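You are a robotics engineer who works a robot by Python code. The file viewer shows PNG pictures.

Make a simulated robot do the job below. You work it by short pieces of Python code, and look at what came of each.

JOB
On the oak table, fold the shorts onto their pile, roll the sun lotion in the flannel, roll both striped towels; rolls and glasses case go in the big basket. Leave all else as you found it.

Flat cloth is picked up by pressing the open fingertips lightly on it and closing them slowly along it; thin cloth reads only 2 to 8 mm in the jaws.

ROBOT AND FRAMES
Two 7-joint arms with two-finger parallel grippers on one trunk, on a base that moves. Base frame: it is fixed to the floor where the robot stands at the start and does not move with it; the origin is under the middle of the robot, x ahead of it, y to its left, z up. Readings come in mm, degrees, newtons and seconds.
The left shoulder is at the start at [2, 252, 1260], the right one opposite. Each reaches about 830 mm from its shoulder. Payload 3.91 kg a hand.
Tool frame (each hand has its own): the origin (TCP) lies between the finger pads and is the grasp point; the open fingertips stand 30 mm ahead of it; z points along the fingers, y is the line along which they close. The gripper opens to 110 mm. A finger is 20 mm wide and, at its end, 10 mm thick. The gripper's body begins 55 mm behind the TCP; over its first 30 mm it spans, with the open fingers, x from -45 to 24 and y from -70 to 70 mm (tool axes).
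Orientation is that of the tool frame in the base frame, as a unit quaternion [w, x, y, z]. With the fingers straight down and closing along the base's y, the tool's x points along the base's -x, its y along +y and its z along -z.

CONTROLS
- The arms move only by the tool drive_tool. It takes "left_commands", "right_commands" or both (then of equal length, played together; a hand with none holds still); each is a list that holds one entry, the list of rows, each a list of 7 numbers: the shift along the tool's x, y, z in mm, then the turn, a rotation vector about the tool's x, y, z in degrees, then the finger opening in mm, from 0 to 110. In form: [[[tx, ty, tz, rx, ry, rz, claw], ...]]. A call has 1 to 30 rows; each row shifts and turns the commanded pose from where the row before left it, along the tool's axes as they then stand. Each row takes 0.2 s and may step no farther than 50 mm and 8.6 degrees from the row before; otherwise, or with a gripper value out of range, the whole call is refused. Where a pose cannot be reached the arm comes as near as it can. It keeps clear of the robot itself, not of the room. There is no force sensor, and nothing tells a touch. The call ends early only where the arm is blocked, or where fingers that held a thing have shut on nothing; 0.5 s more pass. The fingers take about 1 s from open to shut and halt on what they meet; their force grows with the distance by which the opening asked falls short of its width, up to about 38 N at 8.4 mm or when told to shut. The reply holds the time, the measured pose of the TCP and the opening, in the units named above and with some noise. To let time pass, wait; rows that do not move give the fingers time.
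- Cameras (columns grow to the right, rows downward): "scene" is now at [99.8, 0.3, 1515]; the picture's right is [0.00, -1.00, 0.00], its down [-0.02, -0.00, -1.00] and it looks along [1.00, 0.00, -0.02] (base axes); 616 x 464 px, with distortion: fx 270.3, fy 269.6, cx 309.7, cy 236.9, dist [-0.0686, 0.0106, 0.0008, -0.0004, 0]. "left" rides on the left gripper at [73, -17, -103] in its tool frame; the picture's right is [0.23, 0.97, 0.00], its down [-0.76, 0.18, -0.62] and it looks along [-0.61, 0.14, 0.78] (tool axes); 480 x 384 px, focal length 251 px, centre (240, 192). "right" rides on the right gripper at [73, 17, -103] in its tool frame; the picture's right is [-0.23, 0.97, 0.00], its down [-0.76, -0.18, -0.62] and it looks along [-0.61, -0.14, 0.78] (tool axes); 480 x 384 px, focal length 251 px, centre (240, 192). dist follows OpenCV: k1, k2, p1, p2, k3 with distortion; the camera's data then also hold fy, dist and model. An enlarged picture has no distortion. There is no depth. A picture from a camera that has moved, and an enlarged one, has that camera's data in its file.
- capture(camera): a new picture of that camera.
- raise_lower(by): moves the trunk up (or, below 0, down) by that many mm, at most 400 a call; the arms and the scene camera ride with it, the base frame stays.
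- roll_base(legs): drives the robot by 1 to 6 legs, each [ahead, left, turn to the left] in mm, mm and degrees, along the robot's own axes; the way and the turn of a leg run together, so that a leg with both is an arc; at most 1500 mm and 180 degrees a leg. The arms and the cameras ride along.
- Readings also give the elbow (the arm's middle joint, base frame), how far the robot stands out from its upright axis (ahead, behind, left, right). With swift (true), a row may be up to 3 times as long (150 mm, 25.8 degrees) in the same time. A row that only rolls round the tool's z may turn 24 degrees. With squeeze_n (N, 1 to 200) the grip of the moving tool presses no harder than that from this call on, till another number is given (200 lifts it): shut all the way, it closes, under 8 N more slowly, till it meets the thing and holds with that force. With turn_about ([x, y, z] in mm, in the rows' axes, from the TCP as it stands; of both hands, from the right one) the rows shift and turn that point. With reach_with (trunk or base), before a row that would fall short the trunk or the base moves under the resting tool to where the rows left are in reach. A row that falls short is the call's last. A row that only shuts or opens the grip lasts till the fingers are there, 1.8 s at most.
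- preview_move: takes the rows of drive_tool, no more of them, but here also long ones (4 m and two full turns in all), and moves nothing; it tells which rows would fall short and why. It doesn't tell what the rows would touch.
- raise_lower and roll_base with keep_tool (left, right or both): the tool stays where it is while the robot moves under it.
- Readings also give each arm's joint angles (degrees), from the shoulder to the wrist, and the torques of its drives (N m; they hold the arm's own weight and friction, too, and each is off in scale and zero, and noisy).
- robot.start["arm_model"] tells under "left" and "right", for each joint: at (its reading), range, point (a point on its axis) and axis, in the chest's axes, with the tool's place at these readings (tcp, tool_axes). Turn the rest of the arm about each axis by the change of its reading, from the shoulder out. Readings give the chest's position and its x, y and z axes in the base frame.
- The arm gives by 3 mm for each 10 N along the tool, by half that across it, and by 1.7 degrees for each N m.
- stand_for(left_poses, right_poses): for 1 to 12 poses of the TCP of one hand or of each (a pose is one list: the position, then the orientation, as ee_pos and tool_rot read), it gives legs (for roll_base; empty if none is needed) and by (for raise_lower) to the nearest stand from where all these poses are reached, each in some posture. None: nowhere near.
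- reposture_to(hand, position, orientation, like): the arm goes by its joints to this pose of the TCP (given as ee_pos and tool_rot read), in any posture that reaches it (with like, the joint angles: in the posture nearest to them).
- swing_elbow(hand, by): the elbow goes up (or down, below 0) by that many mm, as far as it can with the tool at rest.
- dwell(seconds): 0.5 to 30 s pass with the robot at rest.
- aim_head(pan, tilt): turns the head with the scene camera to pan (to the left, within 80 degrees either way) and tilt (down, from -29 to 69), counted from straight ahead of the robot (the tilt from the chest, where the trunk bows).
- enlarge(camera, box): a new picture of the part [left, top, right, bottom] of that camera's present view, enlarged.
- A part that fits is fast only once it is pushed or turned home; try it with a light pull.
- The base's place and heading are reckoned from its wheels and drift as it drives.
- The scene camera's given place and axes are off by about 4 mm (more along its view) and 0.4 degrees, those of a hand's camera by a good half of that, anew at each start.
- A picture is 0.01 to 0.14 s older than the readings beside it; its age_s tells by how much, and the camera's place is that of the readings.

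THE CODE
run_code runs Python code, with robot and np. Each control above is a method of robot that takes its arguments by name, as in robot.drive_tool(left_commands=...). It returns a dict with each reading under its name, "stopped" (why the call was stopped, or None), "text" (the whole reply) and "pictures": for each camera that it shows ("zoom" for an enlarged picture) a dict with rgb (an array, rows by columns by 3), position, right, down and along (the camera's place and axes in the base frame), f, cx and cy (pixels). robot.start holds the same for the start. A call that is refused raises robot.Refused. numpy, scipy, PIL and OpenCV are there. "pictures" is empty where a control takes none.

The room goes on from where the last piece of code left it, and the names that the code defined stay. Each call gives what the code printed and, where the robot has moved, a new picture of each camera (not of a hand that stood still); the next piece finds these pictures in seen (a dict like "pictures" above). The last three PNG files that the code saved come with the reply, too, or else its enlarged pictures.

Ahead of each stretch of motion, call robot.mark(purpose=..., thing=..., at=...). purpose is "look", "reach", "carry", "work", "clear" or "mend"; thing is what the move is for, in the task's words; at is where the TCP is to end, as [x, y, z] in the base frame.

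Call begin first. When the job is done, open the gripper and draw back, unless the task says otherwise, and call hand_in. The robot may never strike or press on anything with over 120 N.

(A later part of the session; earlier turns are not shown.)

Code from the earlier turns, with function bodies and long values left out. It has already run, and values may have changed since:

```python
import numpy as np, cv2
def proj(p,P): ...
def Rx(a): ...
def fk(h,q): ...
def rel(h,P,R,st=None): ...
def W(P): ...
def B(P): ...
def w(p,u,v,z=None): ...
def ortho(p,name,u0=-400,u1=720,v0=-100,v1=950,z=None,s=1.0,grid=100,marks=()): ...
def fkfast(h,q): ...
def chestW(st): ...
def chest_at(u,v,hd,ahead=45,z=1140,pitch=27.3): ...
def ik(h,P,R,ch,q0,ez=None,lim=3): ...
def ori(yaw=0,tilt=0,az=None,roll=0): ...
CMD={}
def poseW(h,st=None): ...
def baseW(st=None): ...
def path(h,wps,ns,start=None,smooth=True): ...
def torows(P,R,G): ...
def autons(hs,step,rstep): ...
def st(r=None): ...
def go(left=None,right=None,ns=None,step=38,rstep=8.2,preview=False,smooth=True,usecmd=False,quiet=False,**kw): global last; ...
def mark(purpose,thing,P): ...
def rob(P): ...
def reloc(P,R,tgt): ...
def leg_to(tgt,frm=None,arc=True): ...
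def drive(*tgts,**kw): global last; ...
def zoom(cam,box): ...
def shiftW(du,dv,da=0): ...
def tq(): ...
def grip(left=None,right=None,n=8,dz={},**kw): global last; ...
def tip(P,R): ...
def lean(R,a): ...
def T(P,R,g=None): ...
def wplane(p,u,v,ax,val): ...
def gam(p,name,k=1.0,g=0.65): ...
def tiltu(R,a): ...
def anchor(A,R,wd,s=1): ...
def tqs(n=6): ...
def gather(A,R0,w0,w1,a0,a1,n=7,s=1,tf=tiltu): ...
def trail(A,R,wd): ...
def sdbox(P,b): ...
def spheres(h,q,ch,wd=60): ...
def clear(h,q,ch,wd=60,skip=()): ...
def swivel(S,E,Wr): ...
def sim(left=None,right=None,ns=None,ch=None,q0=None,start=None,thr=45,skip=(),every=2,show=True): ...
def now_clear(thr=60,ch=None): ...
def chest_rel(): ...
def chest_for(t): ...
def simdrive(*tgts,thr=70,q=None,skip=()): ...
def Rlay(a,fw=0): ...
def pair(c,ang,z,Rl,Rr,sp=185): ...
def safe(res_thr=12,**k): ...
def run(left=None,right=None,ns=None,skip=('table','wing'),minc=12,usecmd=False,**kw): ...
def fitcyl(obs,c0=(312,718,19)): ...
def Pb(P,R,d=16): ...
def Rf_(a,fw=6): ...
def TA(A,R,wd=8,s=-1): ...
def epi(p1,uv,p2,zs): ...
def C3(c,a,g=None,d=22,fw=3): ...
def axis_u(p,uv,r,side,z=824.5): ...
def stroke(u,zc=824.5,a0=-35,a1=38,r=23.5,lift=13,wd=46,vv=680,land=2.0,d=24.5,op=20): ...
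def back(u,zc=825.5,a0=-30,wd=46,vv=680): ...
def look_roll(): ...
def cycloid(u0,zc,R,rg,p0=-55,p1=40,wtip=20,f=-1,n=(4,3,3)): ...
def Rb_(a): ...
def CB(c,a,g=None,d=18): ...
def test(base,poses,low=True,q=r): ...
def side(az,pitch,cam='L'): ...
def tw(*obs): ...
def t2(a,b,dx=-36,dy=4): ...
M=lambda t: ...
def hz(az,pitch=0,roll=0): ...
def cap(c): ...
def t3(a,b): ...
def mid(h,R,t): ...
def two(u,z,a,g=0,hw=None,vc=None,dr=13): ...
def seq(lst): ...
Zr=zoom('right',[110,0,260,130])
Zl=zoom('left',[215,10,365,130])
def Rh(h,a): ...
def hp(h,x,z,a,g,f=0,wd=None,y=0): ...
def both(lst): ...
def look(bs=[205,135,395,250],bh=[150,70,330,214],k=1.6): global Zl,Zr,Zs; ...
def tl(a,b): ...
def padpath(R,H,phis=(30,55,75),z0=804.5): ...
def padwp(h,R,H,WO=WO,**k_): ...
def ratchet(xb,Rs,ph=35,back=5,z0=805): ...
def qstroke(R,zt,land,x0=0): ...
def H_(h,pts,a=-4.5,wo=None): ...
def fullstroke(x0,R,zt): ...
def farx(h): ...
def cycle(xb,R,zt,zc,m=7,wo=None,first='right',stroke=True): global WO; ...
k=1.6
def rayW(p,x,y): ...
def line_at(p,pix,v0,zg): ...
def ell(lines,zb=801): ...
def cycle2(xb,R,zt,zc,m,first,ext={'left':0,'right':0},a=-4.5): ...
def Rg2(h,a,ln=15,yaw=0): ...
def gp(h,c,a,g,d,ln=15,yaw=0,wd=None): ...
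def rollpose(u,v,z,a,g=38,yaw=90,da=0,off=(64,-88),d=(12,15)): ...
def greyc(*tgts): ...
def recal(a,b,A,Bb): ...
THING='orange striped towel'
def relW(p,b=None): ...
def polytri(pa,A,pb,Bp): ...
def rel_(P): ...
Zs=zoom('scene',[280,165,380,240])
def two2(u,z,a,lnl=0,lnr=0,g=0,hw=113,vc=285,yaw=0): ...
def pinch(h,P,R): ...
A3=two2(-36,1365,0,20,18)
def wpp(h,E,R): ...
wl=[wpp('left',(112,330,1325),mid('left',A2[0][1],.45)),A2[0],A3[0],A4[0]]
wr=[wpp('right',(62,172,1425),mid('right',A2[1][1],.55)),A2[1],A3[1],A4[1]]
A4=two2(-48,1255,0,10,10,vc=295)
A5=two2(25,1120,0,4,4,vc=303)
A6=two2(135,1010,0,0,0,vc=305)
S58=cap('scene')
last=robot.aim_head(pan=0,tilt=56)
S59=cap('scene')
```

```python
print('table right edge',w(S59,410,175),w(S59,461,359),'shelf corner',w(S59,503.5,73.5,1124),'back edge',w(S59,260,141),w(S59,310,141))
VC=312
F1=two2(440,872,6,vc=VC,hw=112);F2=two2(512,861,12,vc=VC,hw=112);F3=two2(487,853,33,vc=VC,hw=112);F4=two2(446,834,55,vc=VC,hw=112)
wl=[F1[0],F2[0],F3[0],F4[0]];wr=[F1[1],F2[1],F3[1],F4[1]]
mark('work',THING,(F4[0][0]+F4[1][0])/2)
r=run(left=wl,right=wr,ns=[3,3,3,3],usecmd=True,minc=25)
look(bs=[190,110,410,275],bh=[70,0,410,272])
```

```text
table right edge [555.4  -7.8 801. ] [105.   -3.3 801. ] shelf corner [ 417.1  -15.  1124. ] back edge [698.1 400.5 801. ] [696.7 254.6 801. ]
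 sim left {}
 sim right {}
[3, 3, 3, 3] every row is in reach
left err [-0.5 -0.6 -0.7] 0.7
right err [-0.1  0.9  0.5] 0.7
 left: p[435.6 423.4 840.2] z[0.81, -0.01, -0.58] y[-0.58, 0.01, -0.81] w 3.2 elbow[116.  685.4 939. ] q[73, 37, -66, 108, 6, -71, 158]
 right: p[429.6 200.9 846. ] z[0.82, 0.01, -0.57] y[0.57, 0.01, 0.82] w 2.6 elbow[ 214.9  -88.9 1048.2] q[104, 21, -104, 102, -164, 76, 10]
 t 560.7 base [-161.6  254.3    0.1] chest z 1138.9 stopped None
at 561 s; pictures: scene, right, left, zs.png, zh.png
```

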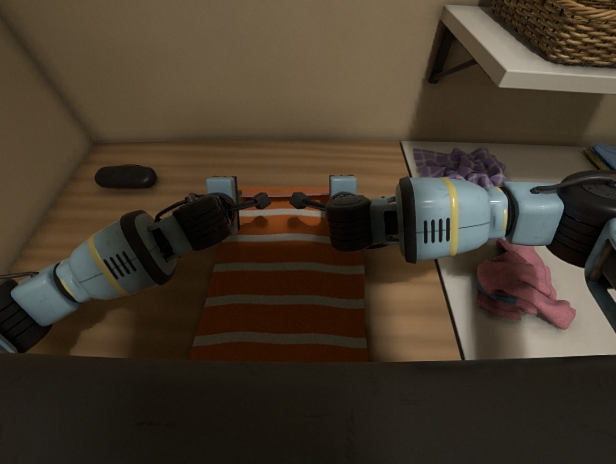

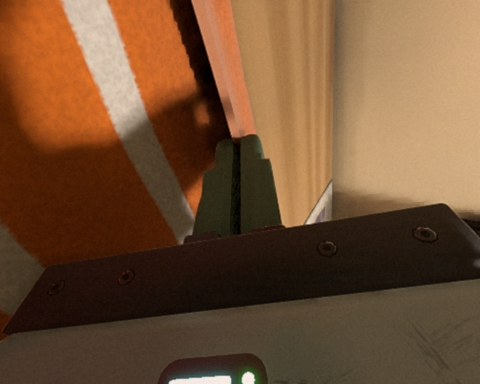

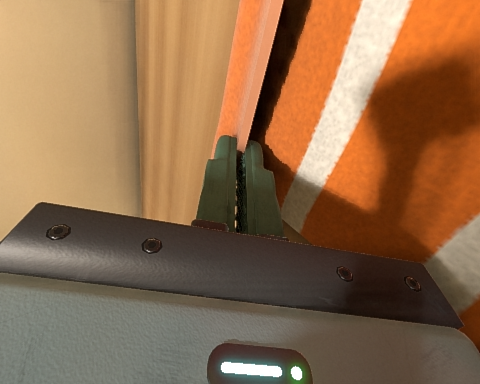

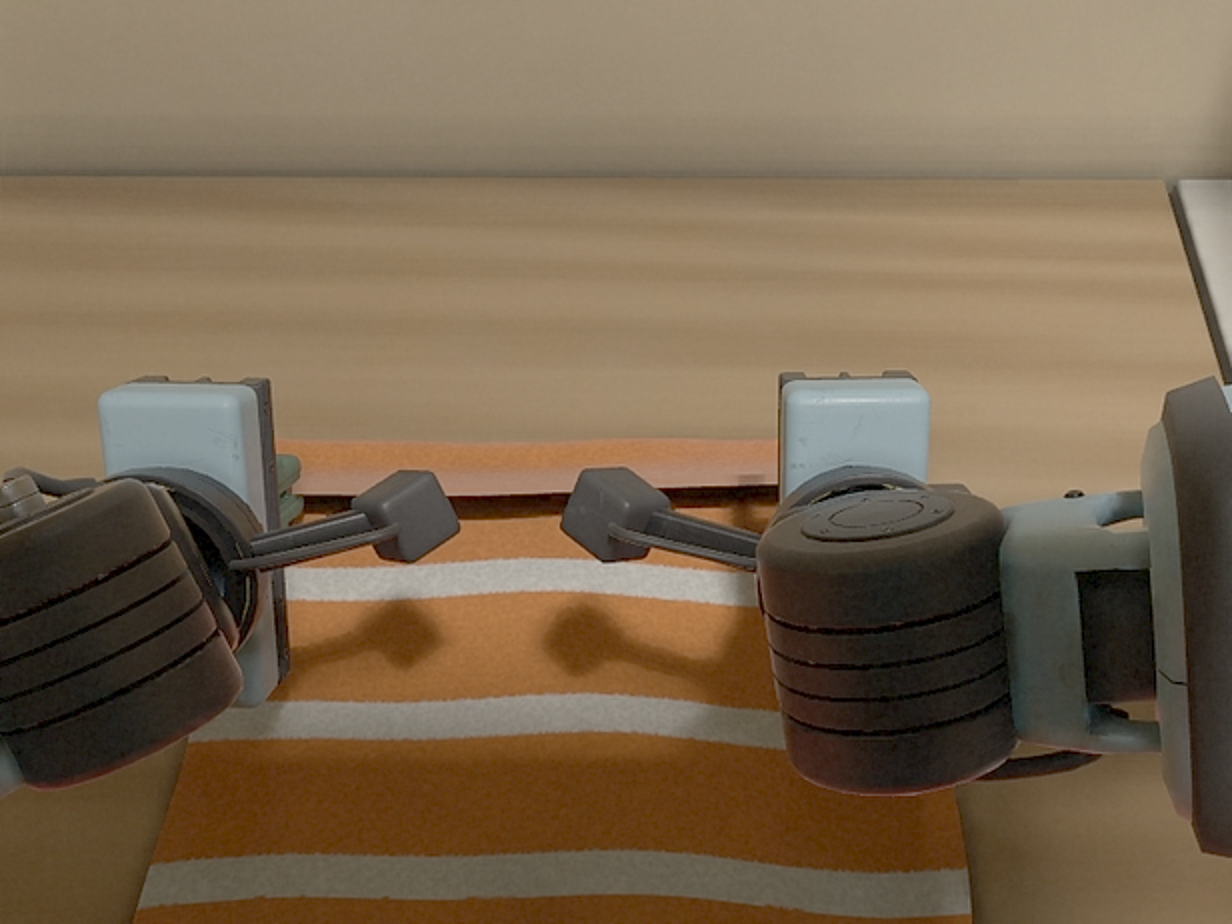

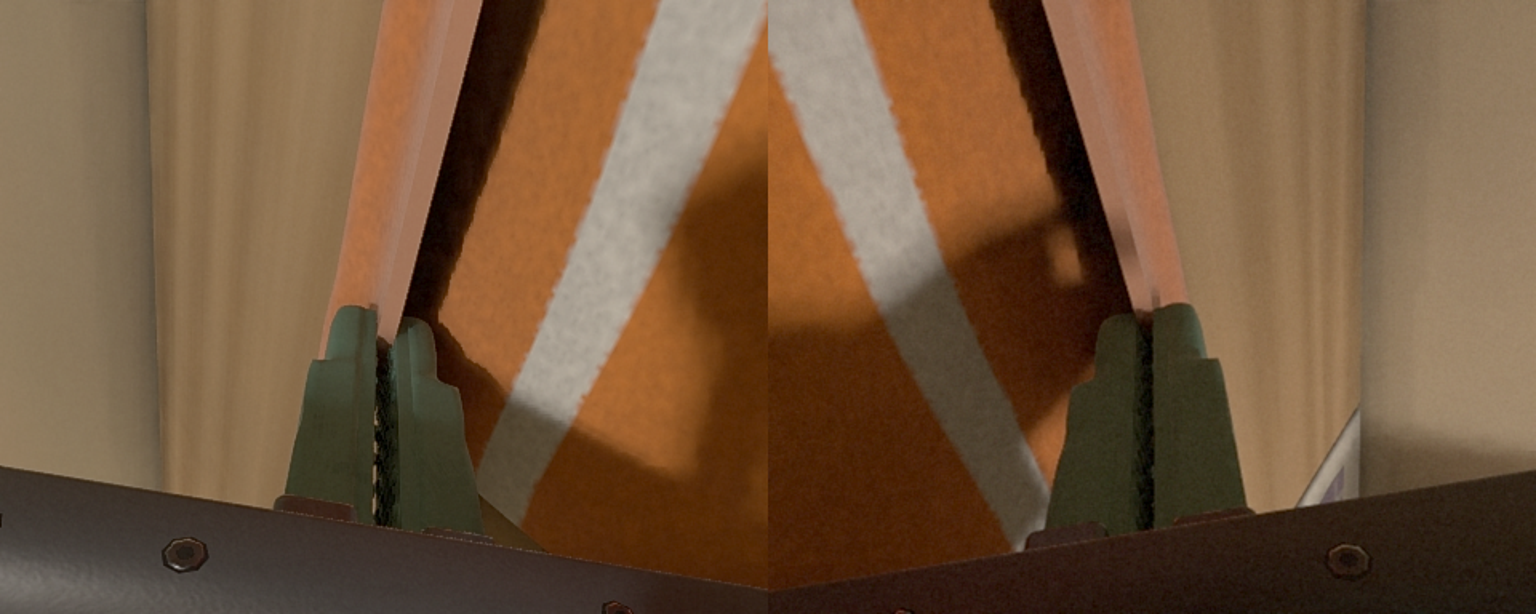

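```python
for x in(320,520,740): print([w(Zs,x/2,y/2,805) for y in {320:(568,602,703,741),520:(558,591,694,733),740:(572,606,712,748)}[x]])
print('back silhouette',w(Zs,520/2,441/2,822),w(Zs,320/2,441/2,822),w(Zs,740/2,440/2,822),'edge',w(Zs,520/2,494/2,830))
print('hand L',w(Zl,365/k,100/k,822),w(Zl,455/k,100/k,830),'R',w(Zr,(1150-768)/k,100/k,822),w(Zr,(1072-768)/k,100/k,830))
print('sides',w(Zs,135/2,915/2,804),w(Zs,972/2,915/2,804))
```

```text
[array([430.9, 405.3, 805. ]), array([412.5, 402.9, 805. ]), array([361.2, 396.2, 805. ]), array([343.1, 393.8, 805. ])]
[array([436.2, 320.5, 805. ]), array([418.2, 319.5, 805. ]), array([365.4, 316.6, 805. ]), array([346.7, 315.6, 805. ])]
[array([428.3, 226.6, 805. ]), array([410. , 227.1, 805. ]), array([356.5, 228.7, 805. ]), array([339.5, 229.2, 805. ])]
back silhouette [488.6 322.  822. ] [488.7 409.6 822. ] [488.9 225.6 822. ] edge [450.1 319.2 830. ]
hand L [489.1 372.6 822. ] [450.  363.8 830. ] R [482.4 252.2 822. ] [447.4 259.7 830. ]
sides [268.4 451.6 804. ] [267.7 146.6 804. ]
at 561 s; pictures: none, as the robot has not moved
```

```python
wl=[];wr=[]
for h,lst,s,out in(('left',wl,1,52),('right',wr,-1,62)):
    P,R=CMD[h];upv=-s*R[:,1]
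    P1=P+[-7,0,-2];P2=P1+5*upv
    lst+=[(P1,R,0),(P2,R,15),(P2,R,15),(P2+[0,s*out,0],R,15),(P2+[2,s*(out+8),40],tiltu(R,-16),22)]
mark('clear',THING,(wl[-1][0]+wr[-1][0])/2)
r=run(left=wl,right=wr,ns=[1,1,1,3,2],usecmd=True,minc=20,smooth=False)
look(bs=[190,110,410,275],bh=[70,0,410,272])
```

```text
sim left {}
 sim right {}
[1, 1, 1, 3, 2] every row is in reach
left err [0.1 1.2 0.7] 0.4
right err [-0.3 -1.  -0.3] 0.4
 left: p[434.2 485.2 883.7] z[0.63, 0.01, -0.78] y[-0.78, -0.0, -0.63] w 22.0 elbow[116.9 713.7 971.1] q[76, 42, -54, 109, 32, -80, 143]
 right: p[427.1 129.  887.3] z[0.63, -0.01, -0.78] y[0.78, 0.0, 0.63] w 22.3 elbow[ 203.4 -145.6 1127.1] q[118, 32, -108, 106, -135, 68, 0]
 t 563.4 base [-161.5  254.3    0.1] chest z 1139.6 stopped None
at 563 s; pictures: scene, right, left, zs.png, zh.png
```

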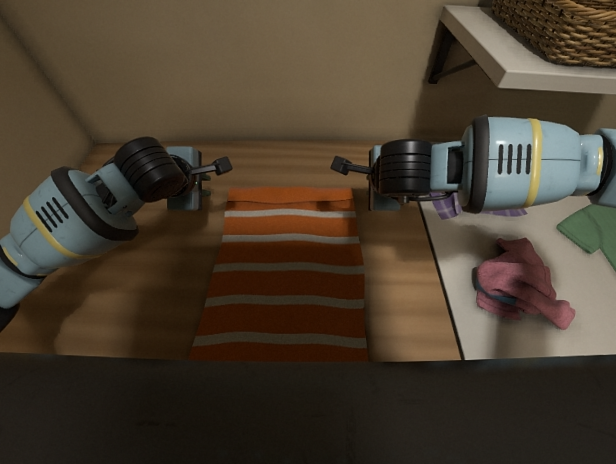

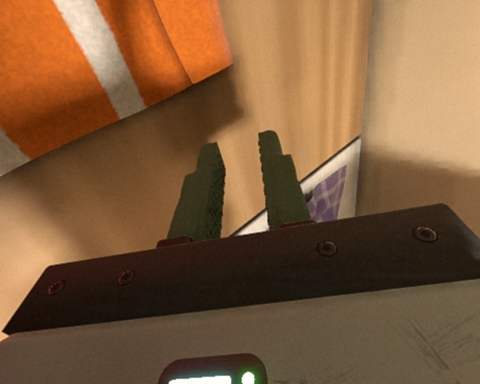

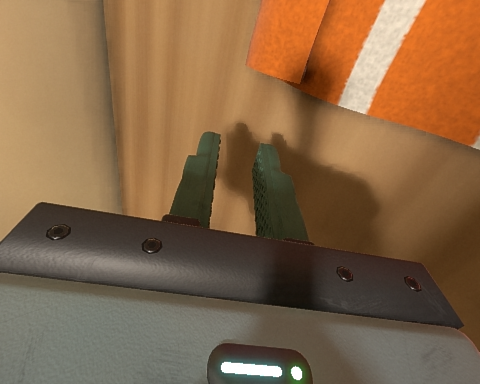

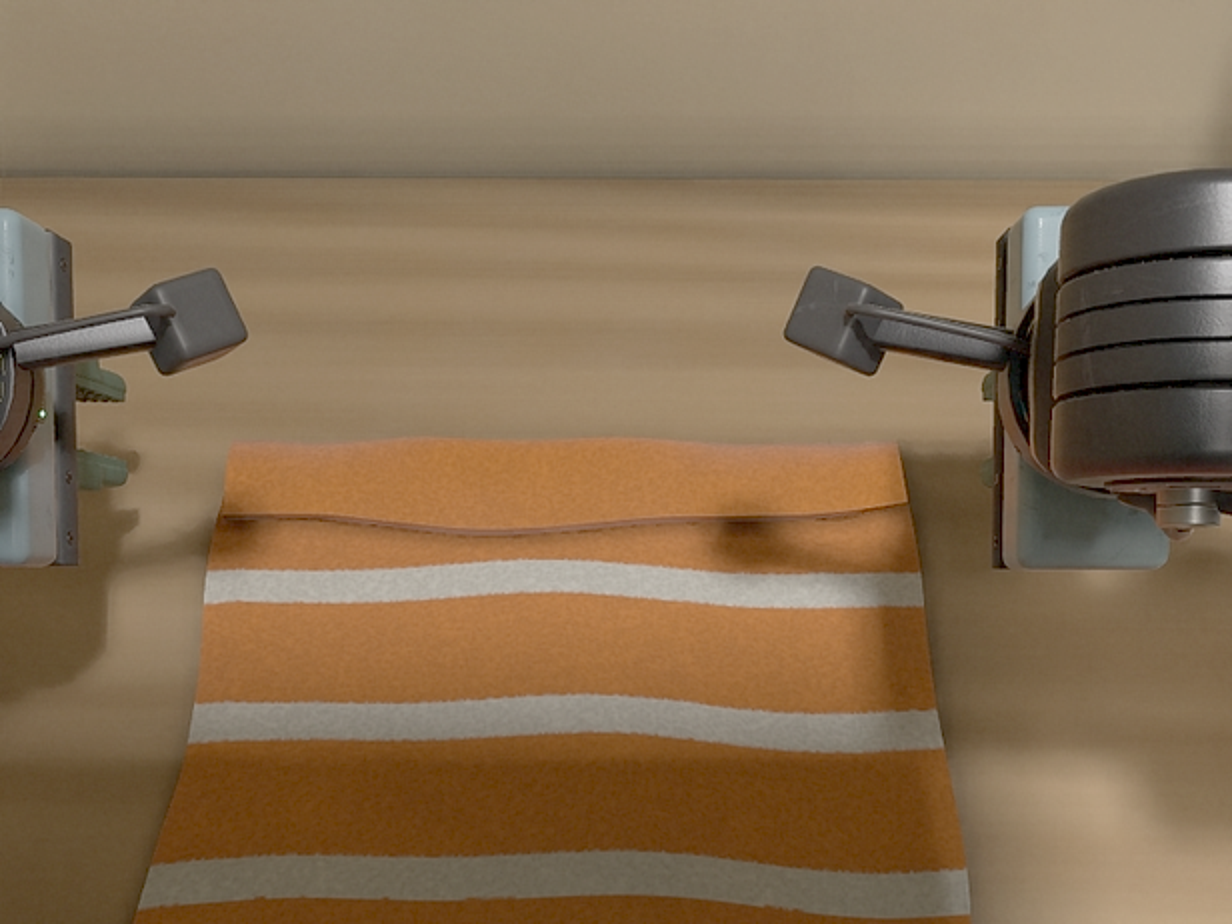

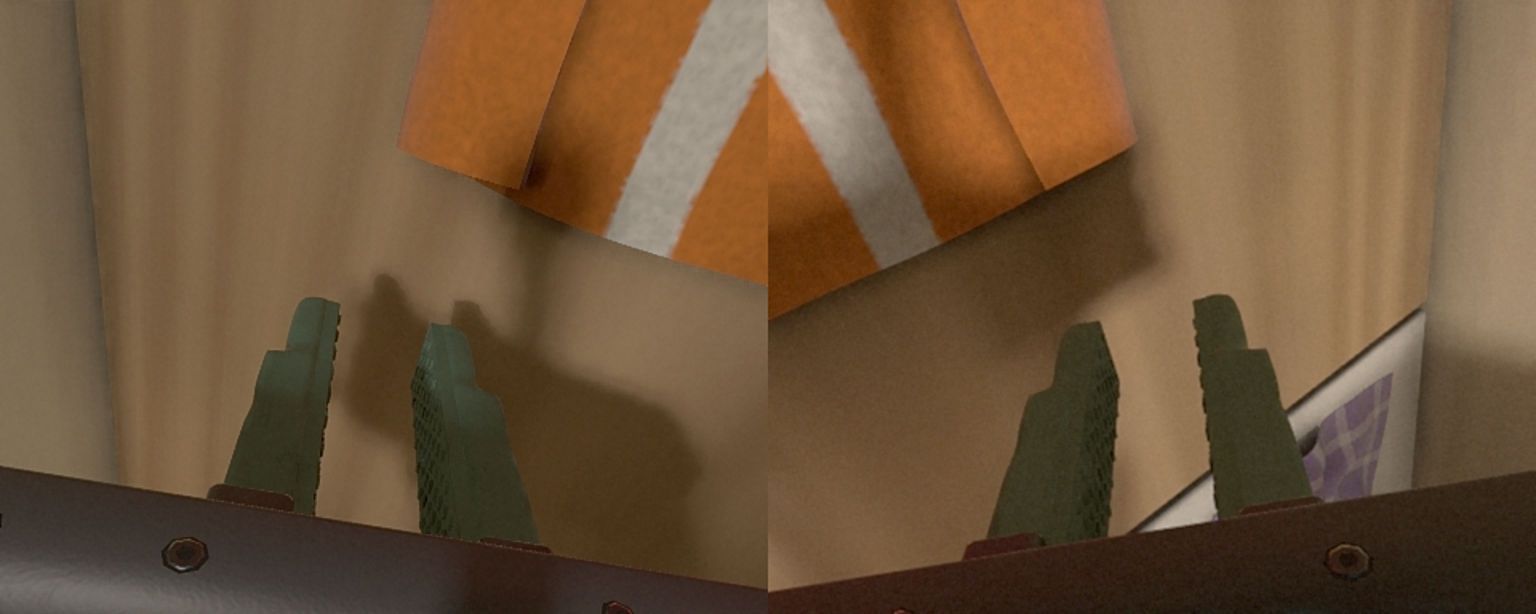

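```python
sb=[(x/2,y/2) for x,y in[(230,443),(330,442),(420,436),(520,440),(620,437),(720,444),(820,443),(897,441)]]
for zg in(816,820):
    print(zg,[w(Zs,x,y,zg).round(1).tolist() for x,y in sb])
    print(' L',w(Zl,398/k,145/k,zg),w(Zl,432/k,0,zg),' R',w(Zr,(1137-768)/k,140/k,zg),w(Zr,(1098-768)/k,0,zg))
print('flap edge',[w(Zs,x/2,y/2,813).round(1).tolist() for x,y in[(222,517),(330,518),(480,533),(620,523),(750,517),(907,504)]])
print('flap corner L',tw((Zs,222/2,517/2),(Zl,522/k,189/k)),'R',tw((Zs,907/2,504/2),(Zr,(1046-768)/k,189/k)))
print('back corner L',tw((Zs,229/2,444/2),(Zl,398/k,145/k)),'R',tw((Zs,898/2,442/2),(Zr,(1137-768)/k,140/k)))
print('stripe corner L',tw((Zs,206/2,571/2),(Zl,606/k,237/k)),'R',tw((Zs,921/2,573/2),(Zr,(942-768)/k,242/k)))
print(w(Zs,206/2,571/2,805),w(Zl,606/k,237/k,805),w(Zs,921/2,573/2,805),w(Zr,(942-768)/k,242/k,805))
```

```text
816 [[494.0, 451.6, 816.0], [494.5, 407.3, 816.0], [498.1, 367.7, 816.0], [495.5, 323.0, 816.0], [497.3, 278.5, 816.0], [492.9, 234.1, 816.0], [493.4, 189.7, 816.0], [494.6, 155.4, 816.0]]
 L [494.1 450.7 816. ] [493.8 414.  816. ]  R [489.5 164.5 816. ] [487.1 200.8 816. ]
820 [[490.1, 450.0, 820.0], [490.6, 406.1, 820.0], [494.1, 366.8, 820.0], [491.6, 322.4, 820.0], [493.3, 278.4, 820.0], [489.0, 234.3, 820.0], [489.5, 190.2, 820.0], [490.6, 156.2, 820.0]]
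 L [491.2 449.7 820. ] [491.  413.9 820. ]  R [486.7 165.5 820. ] [484.4 200.8 820. ]
flap edge [[453.1, 449.1, 813.0], [452.4, 402.5, 813.0], [443.8, 337.5, 813.0], [449.3, 277.8, 813.0], [452.6, 221.9, 813.0], [459.9, 153.7, 813.0]]
flap corner L (array([449.5, 447.6, 816.9]), [0.1, 0.1]) R (array([453.7, 158.9, 818.5]), [3.9, 3.9])
back corner L (array([493. , 451.1, 816.9]), [0.7, 0.7]) R (array([486.4, 161.1, 822.1]), [4.7, 4.7])
stripe corner L (array([423.9, 451.2, 812.1]), [0.1, 0.1]) R (array([421.1, 155.3, 811.9]), [4.1, 4.1])
[429.7 454.  805. ] [425.6 453.1 805. ] [427.9 149.6 805. ] [422.4 157.8 805. ]
at 563 s; pictures: none, as the robot has not moved
```

```python
for h,Z,pts in(('left',Zl,((340,302),(431,322))),('right',Zr,((1100-768,322),(1194-768,299)))):
    P,R=poseW(h);g=last[h+'_width']
    for s,p in zip((-1,1),pts):
        X=P+R@np.array([10,s*g/2,30]);uv=proj(Z,B(X))[0]*k;d=np.linalg.norm(B(X)-np.array(Z['position']))
        print(h,s,uv,p,'mm',((np.array(p)-uv)/k/Z['f']*d).round(1))
```

```text
left -1 [350.3 298.5] (340, 302) mm [-2.7  0.9]
left 1 [434.1 316.5] (431, 322) mm [-0.8  1.4]
right -1 [332.1 318.5] (332, 322) mm [-0.   0.9]
right 1 [417.7 300.2] (426, 299) mm [ 2.1 -0.3]
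at 563 s; pictures: none, as the robot has not moved
```

```python
ORG={'left':np.array([496.5,372,0]),'right':np.array([488.,234,0])};YAW=0;LEAN=15;DZ={'left':0,'right':-0.8}
wp={}
for h in('left','right'):
    a=hp(h,5,848,3,30,1);b=hp(h,4,822,3,29,1)
    wp[h]=[a,b]
mark('reach',THING,(wp['left'][-1][0]+wp['right'][-1][0])/2)
r=run(**wp,ns=[5,2],usecmd=True,minc=20)
look(bs=[190,110,410,275],bh=[130,70,350,246])
```

```text
sim left {}
 sim right {}
[5, 2] every row is in reach
left err [-0.4  2.   0.9] 0.2
right err [-0.5 -0.8  0.3] 0.4
 left: p[484.1 381.7 851.1] z[0.05, -0.26, -0.97] y[-1.0, 0.0, -0.05] w 28.1 elbow[203.5 573.7 995. ] q[90, 15, -51, 61, 62, -90, 123]
 right: p[475.5 225.5 849.7] z[0.05, 0.25, -0.97] y[1.0, -0.0, 0.05] w 28.4 elbow[ 234.4  -21.6 1081.1] q[109, 10, -93, 55, -86, 69, -46]
 t 565.4 base [-161.5  254.3    0.1] chest z 1140.3 stopped None
at 565 s; pictures: scene, right, left, zs.png, zh.png
```

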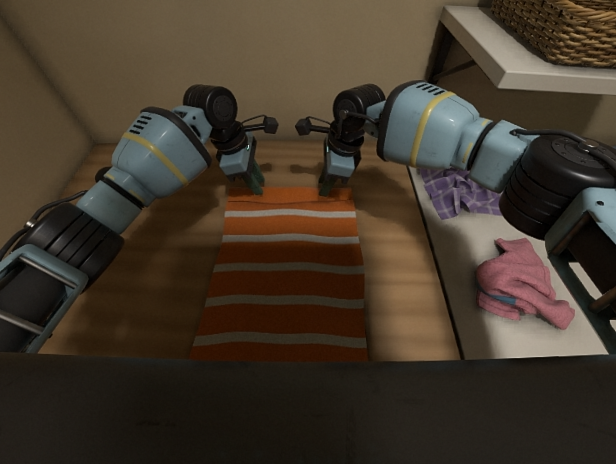

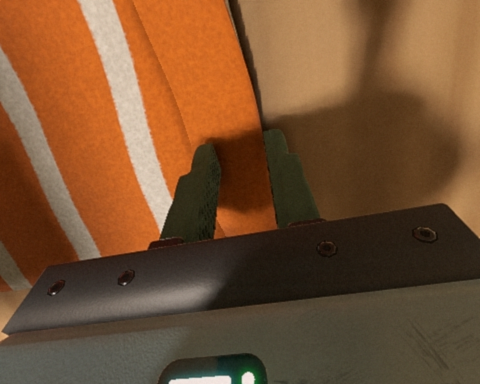

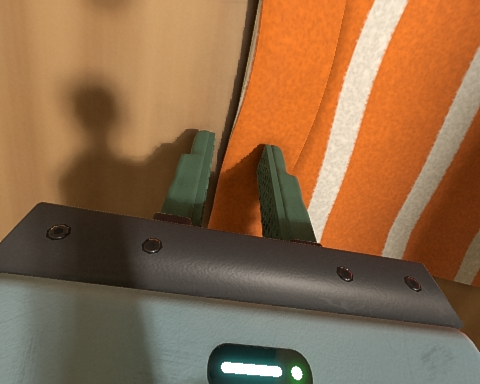

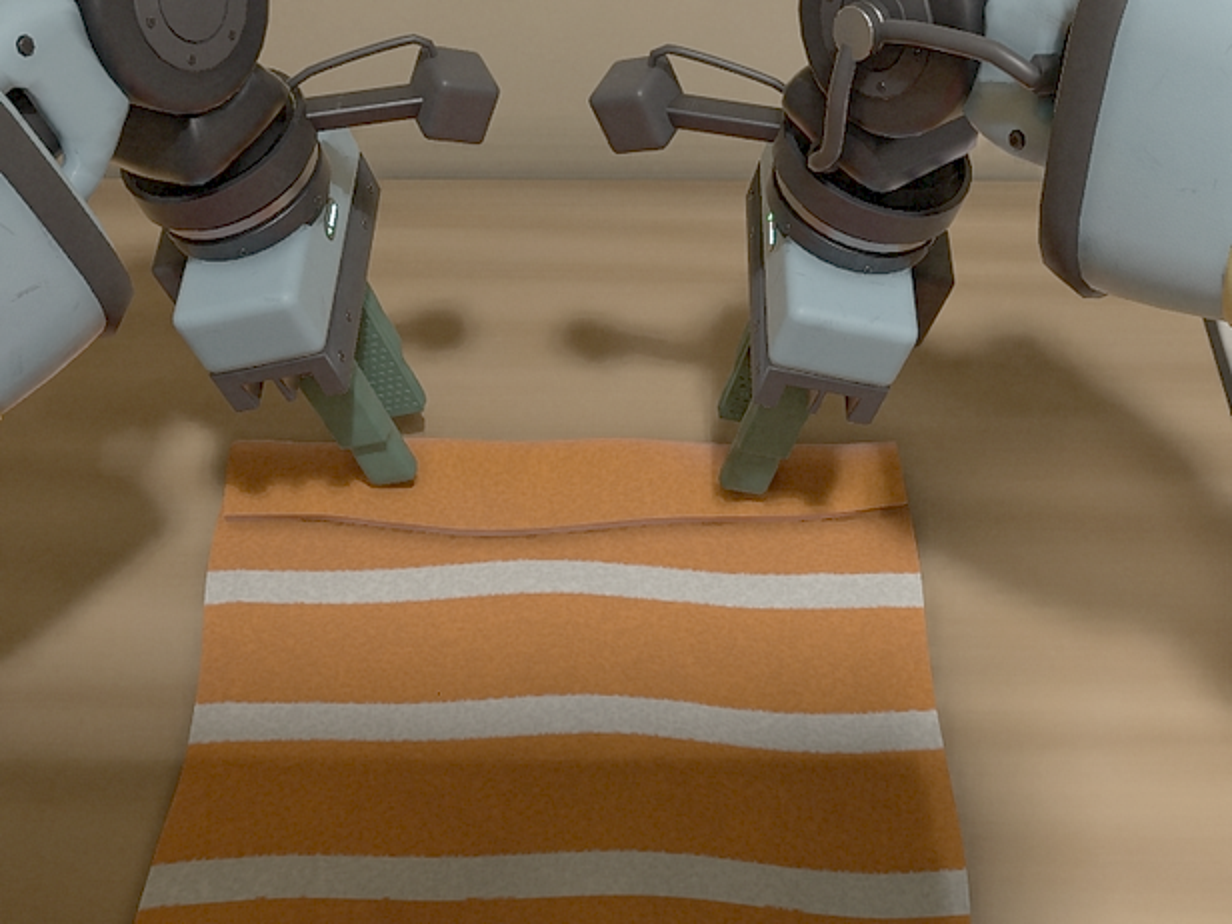

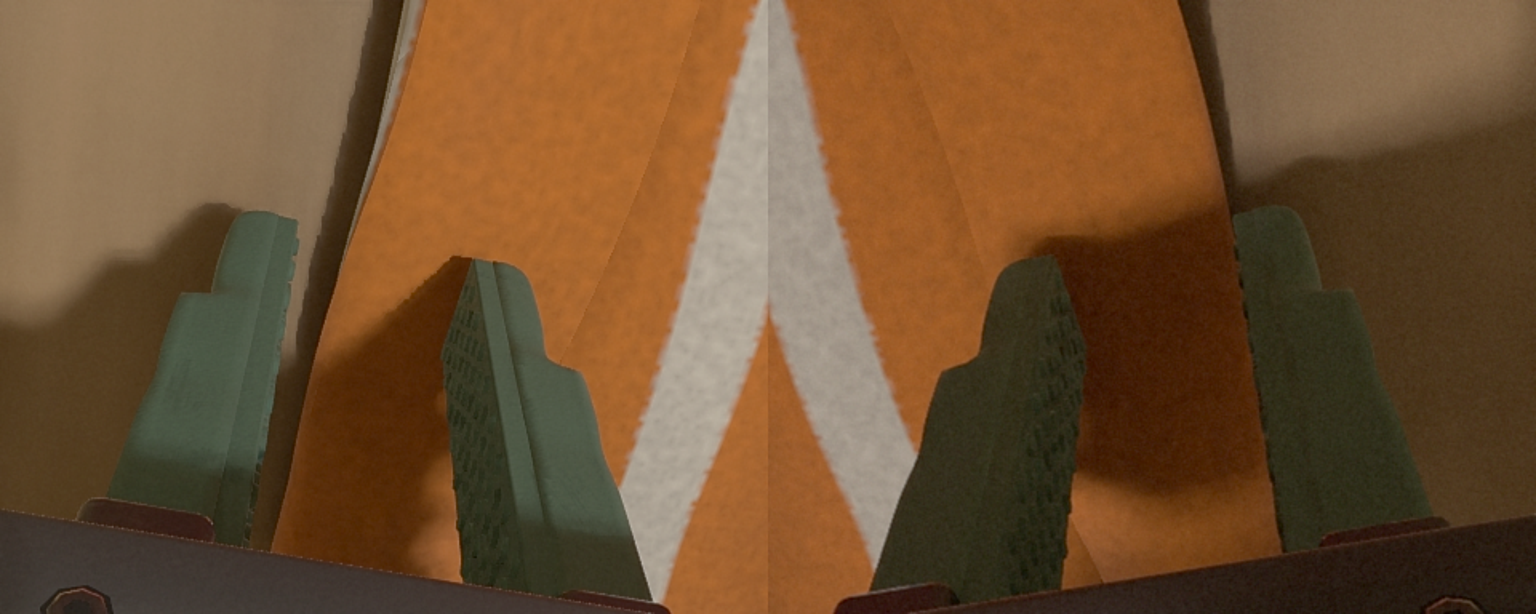

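```python
ORG['left'][0]=492.5;ORG['right'][0]=489.5
wp=both([(2.5,811,0,27,1),(2.5,811,0,16,1),(2.5,811.5,0,6,1),(2,812,0,0,1),(2,812,0,0,1)])
mark('reach',THING,(wp['left'][-1][0]+wp['right'][-1][0])/2)
r=run(**wp,ns=[2,2,2,1,2],usecmd=True,minc=20,smooth=False)
look(bs=[190,130,410,295],bh=[130,70,350,246])
```

```text
sim left {}
 sim right {}
[2, 2, 2, 1, 2] every row is in reach
left err [-0.3  2.   1.5] 0.2
right err [-0.8 -1.3  0. ] 0.3
 left: p[491.7 381.7 842.5] z[-0.0, -0.26, -0.97] y[-1.0, 0.0, 0.0] w 6.7 elbow[ 211.5  556.2 1004.1] q[91, 12, -50, 52, 63, -91, 119]
 right: p[488.2 225.  840.2] z[0.0, 0.26, -0.97] y[1.0, -0.0, 0.0] w 0.0 elbow[ 234.4    6.7 1073.9] q[108, 5, -92, 44, -83, 72, -53]
 t 572.4 base [-161.5  254.3    0.1] chest z 1140.3 stopped None
at 572 s; pictures: scene, right, left, zs.png, zh.png
```

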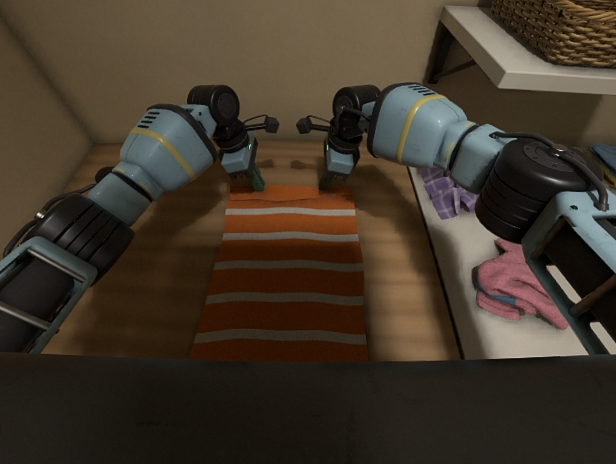

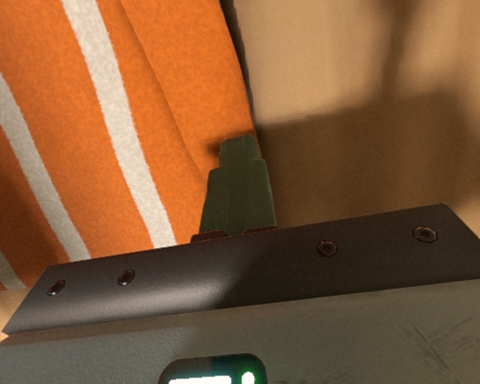

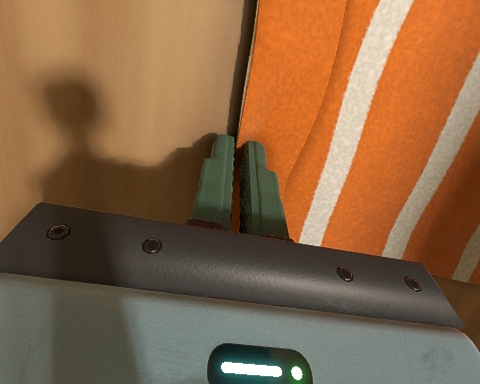

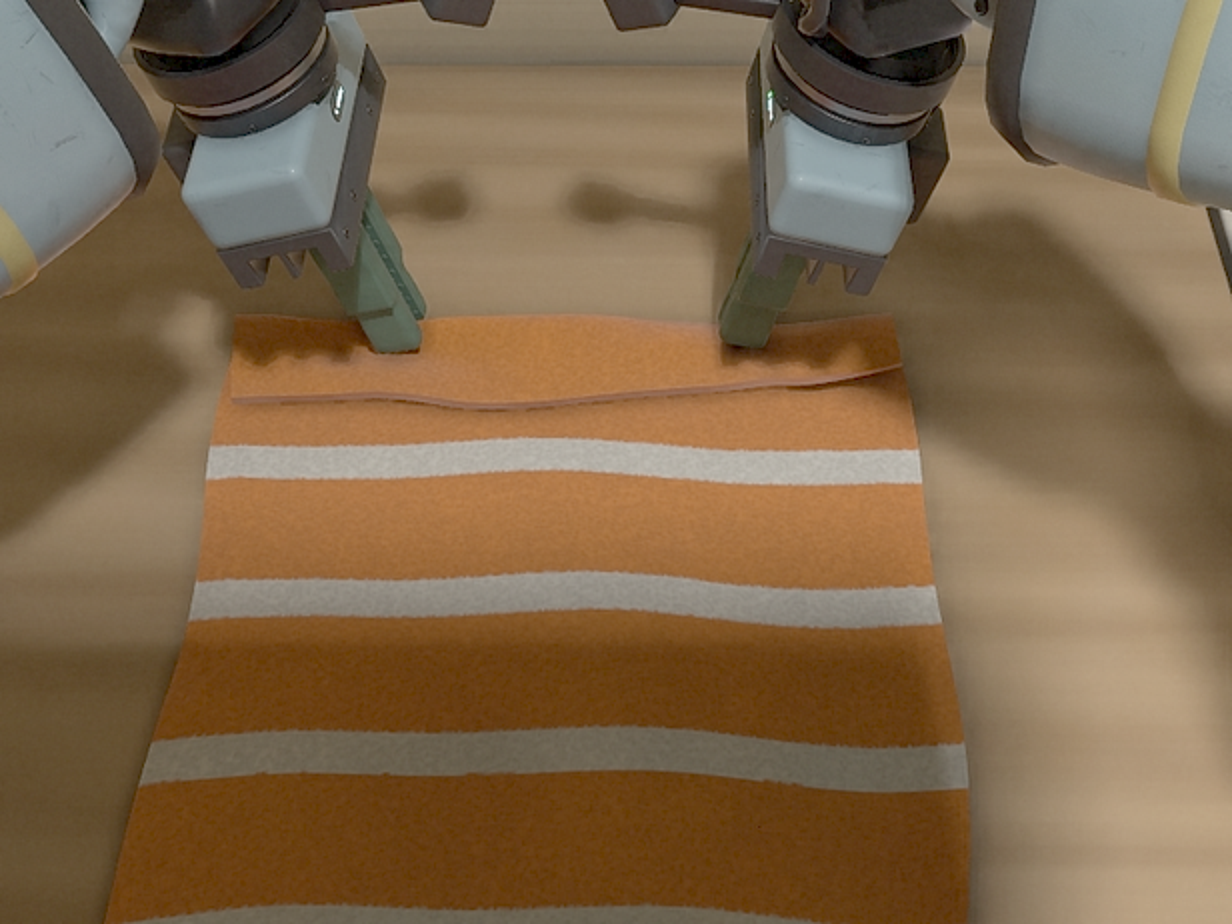

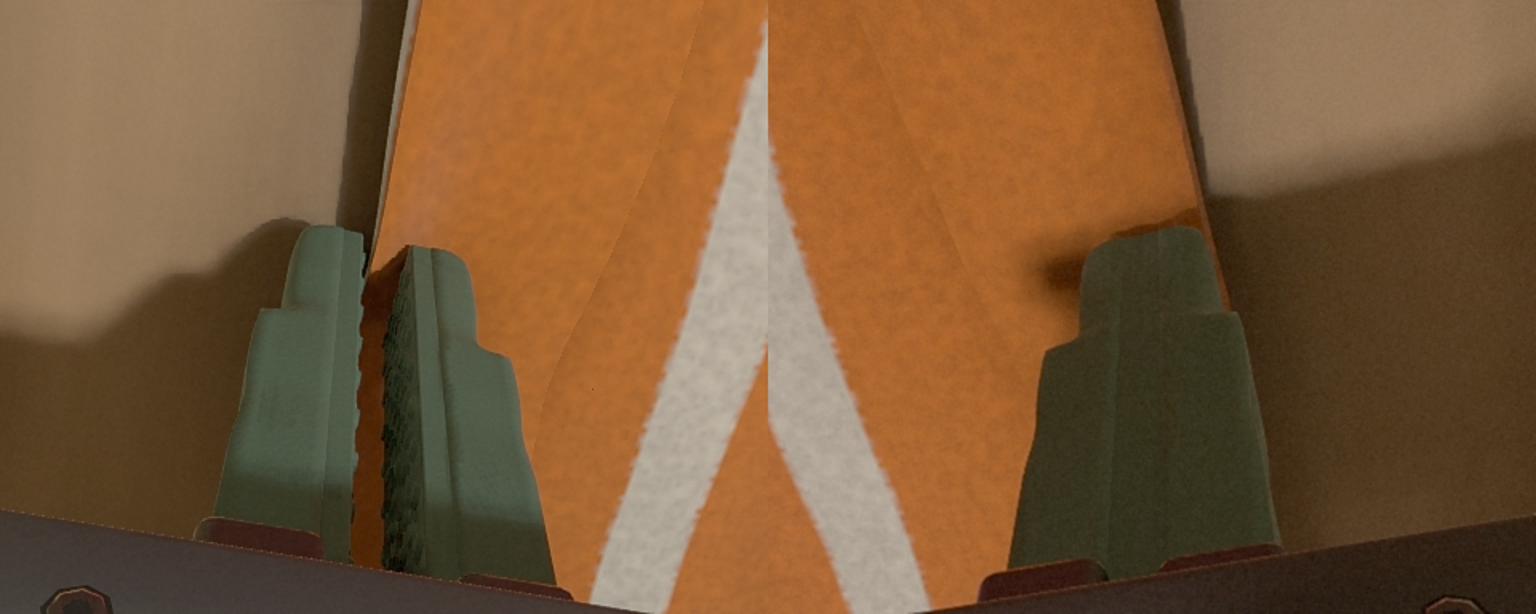

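```python
b_=w(Zr,(1208-768)/k,235/k,809);print(b_)
xb=b_[0]-1-ORG['right'][0];print(xb)
wr=[hp('right',*a) for a in[(xb+1,820,-3,14,1),(xb+4,818,-5,25,1),(xb+3,807,-5,25,1),(xb+2.5,807,-5,14,1),(xb+2,807.5,-4,6,1),(xb+1,809,-2,0,1),(xb+1,809,-2,0,1)]]
mark('mend',THING,wr[-1][0])
r=run(right=wr,ns=[1,1,2,2,2,1,2],usecmd=True,minc=20,smooth=False)
look(bs=[190,130,410,295],bh=[130,70,350,246])
```

```text
[499.8 238.2 809. ]
9.315413635445452
 sim right {}
[1, 1, 2, 2, 2, 1, 2] every row is in reach
right err [-0.4 -1.4  0.5] 0.4
 left: p[491.6 381.7 842.6] z[-0.0, -0.26, -0.97] y[-1.0, 0.0, 0.0] w 6.4 elbow[ 211.5  556.2 1004.1] q[91, 12, -50, 52, 63, -91, 119]
 right: p[498.  224.9 837.7] z[-0.04, 0.25, -0.97] y[1.0, -0.0, -0.04] w 0.0 elbow[ 231.8   43.5 1071.9] q[107, -1, -91, 30, -80, 75, -61]
 t 574.8 base [-161.5  254.3    0. ] chest z 1140.3 stopped None
at 575 s; pictures: scene, right, zs.png, zh.png
```

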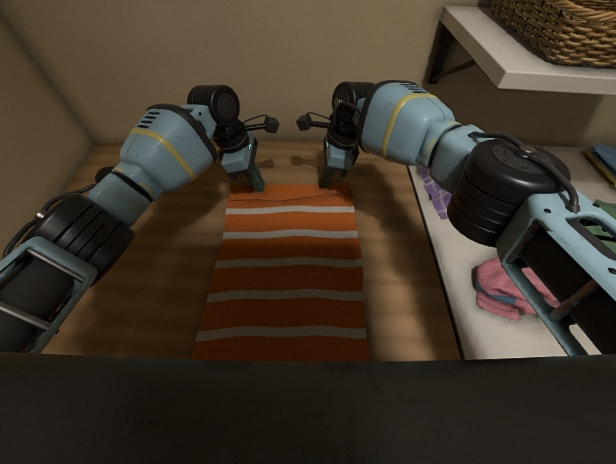

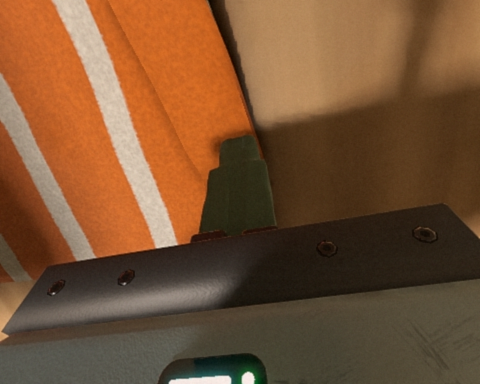

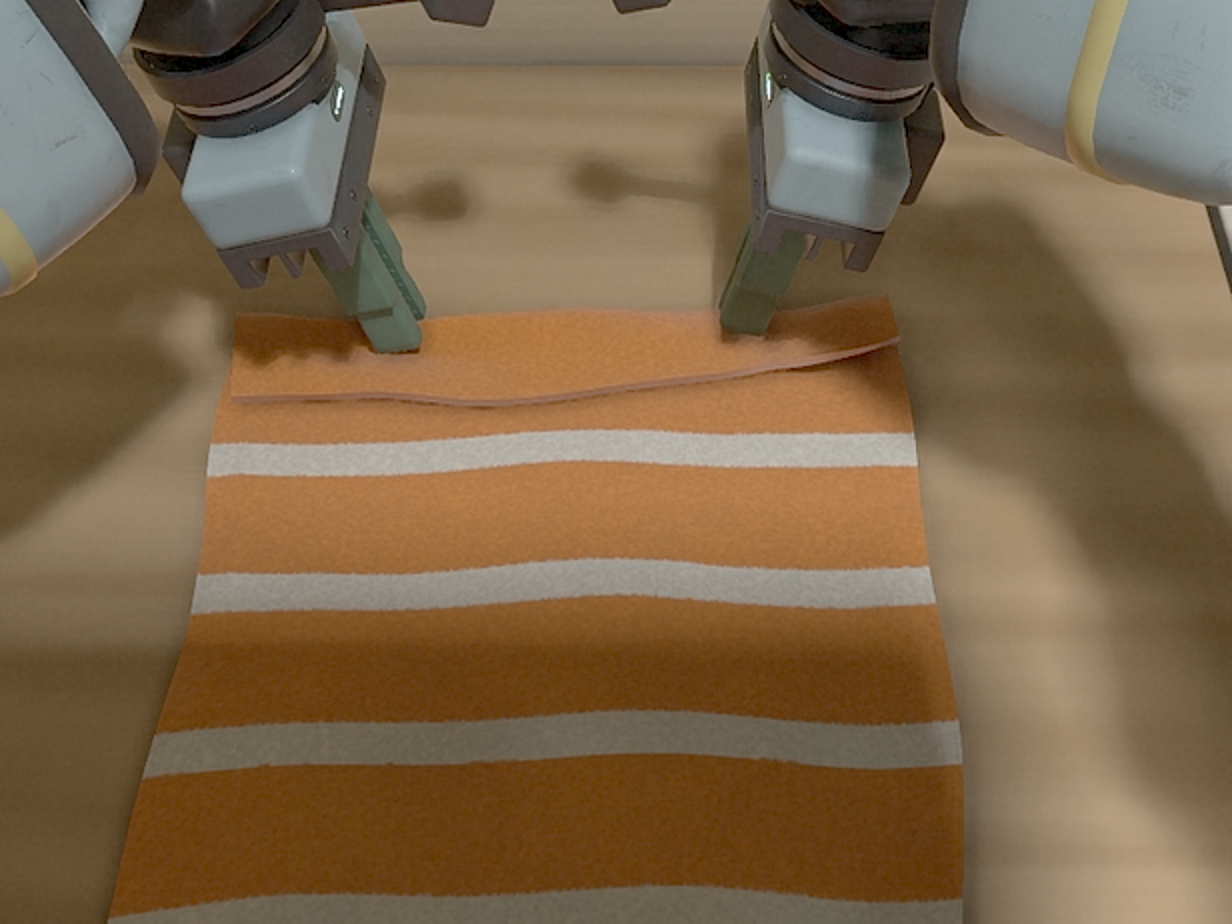

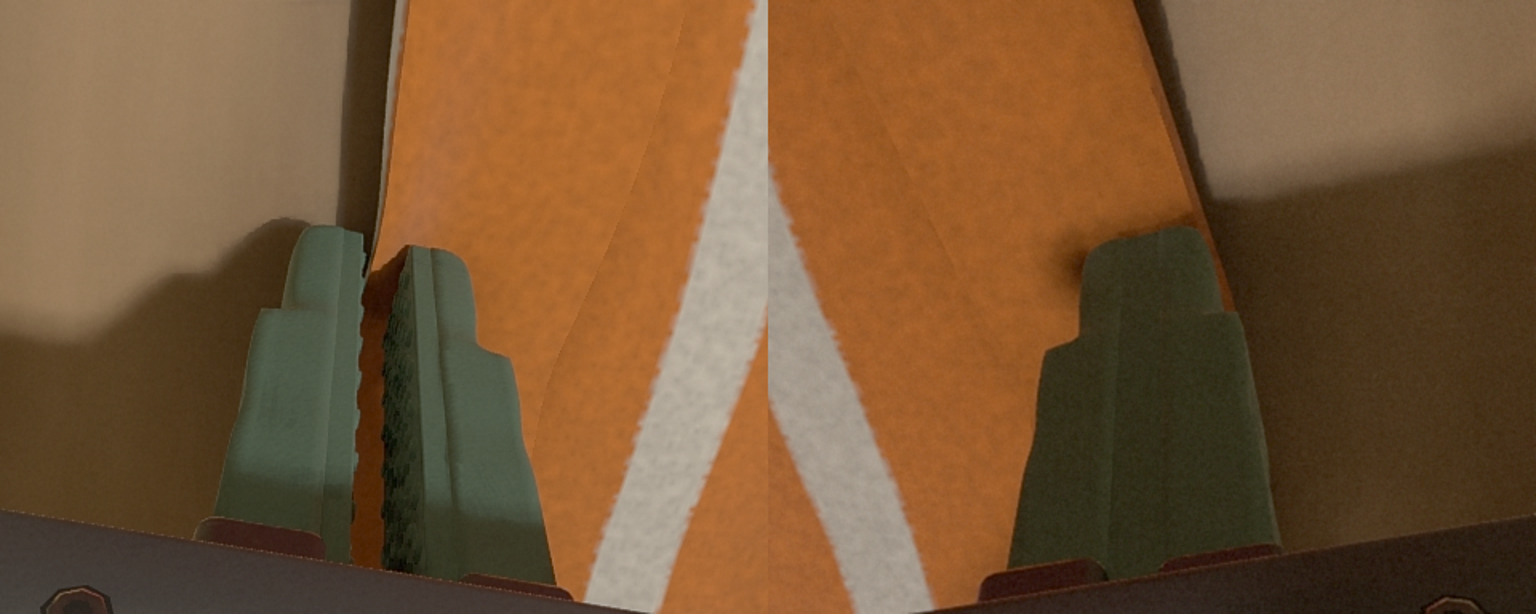

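```python
R60=cap('right');L60=cap('left')
def stripes(p,name,u0,u1,v0,v1):
    us=np.arange(u0,u1,0.25);out=[]
    for v in np.linspace(v0,v1,3):
        uv=proj(p,np.array([B([u,v,805.5]) for u in us])).astype(np.float32)
        c=cv2.remap(p['rgb'],uv[None,:,0],uv[None,:,1],cv2.INTER_LINEAR)[0].astype(float);s=c[:,2]/(c[:,0]+1)
        ok=(uv[:,0]>1)&(uv[:,0]<p['rgb'].shape[1]-2)&(uv[:,1]>1)&(uv[:,1]<p['rgb'].shape[0]-2)
        m=(s>0.55)&ok;e=np.flatnonzero(np.diff(m.astype(int)));out.append(us[e].round(1).tolist());print(name,round(v),out[-1])
stripes(R60,'right',250,470,235,275);stripes(L60,'left',250,470,330,370)
Zs=zoom('scene',[215,160,385,290]);stripes(Zs,'scene',250,470,235,275);stripes(Zs,'scene',250,470,330,370)
Za=zoom('scene',[305,165,365,210]);gam(Za,'/tmp/a.png',1.6,0.5);Zb=zoom('right',[190,100,290,180]);gam(Zb,'/tmp/b.png',1.8,0.6)
Zc=zoom('scene',[225,165,285,210]);gam(Zc,'/tmp/c.png',1.6,0.5)
```

```text
right 235 [349.0, 366.5, 418.2, 436.5]
right 255 [351.0, 367.0, 418.8, 436.2]
right 275 [352.0, 369.0, 420.5, 437.5]
left 330 [353.5, 370.5, 422.5, 439.8]
left 350 [351.8, 368.5, 419.8, 437.5]
left 370 [350.8, 367.0, 418.0, 435.2]
scene 235 [287.0, 303.2, 356.0, 372.8, 424.5, 442.2]
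scene 255 [288.8, 304.5, 357.5, 375.2, 425.8, 443.5]
scene 275 [288.5, 304.8, 359.0, 376.8, 427.2, 444.5]
scene 330 [286.8, 287.0, 287.2, 287.5, 288.8, 291.8, 292.8, 295.0, 295.5, 297.8, 298.2, 299.8, 354.8, 372.2, 425.0, 442.5]
scene 350 [284.8, 287.8, 288.2, 289.8, 290.0, 290.2, 291.0, 291.5, 291.8, 299.5, 353.2, 370.0, 422.2, 440.0]
scene 370 [284.5, 300.2, 352.0, 369.0, 420.5, 438.0]
at 575 s; pictures: a.png, b.png, c.png
```

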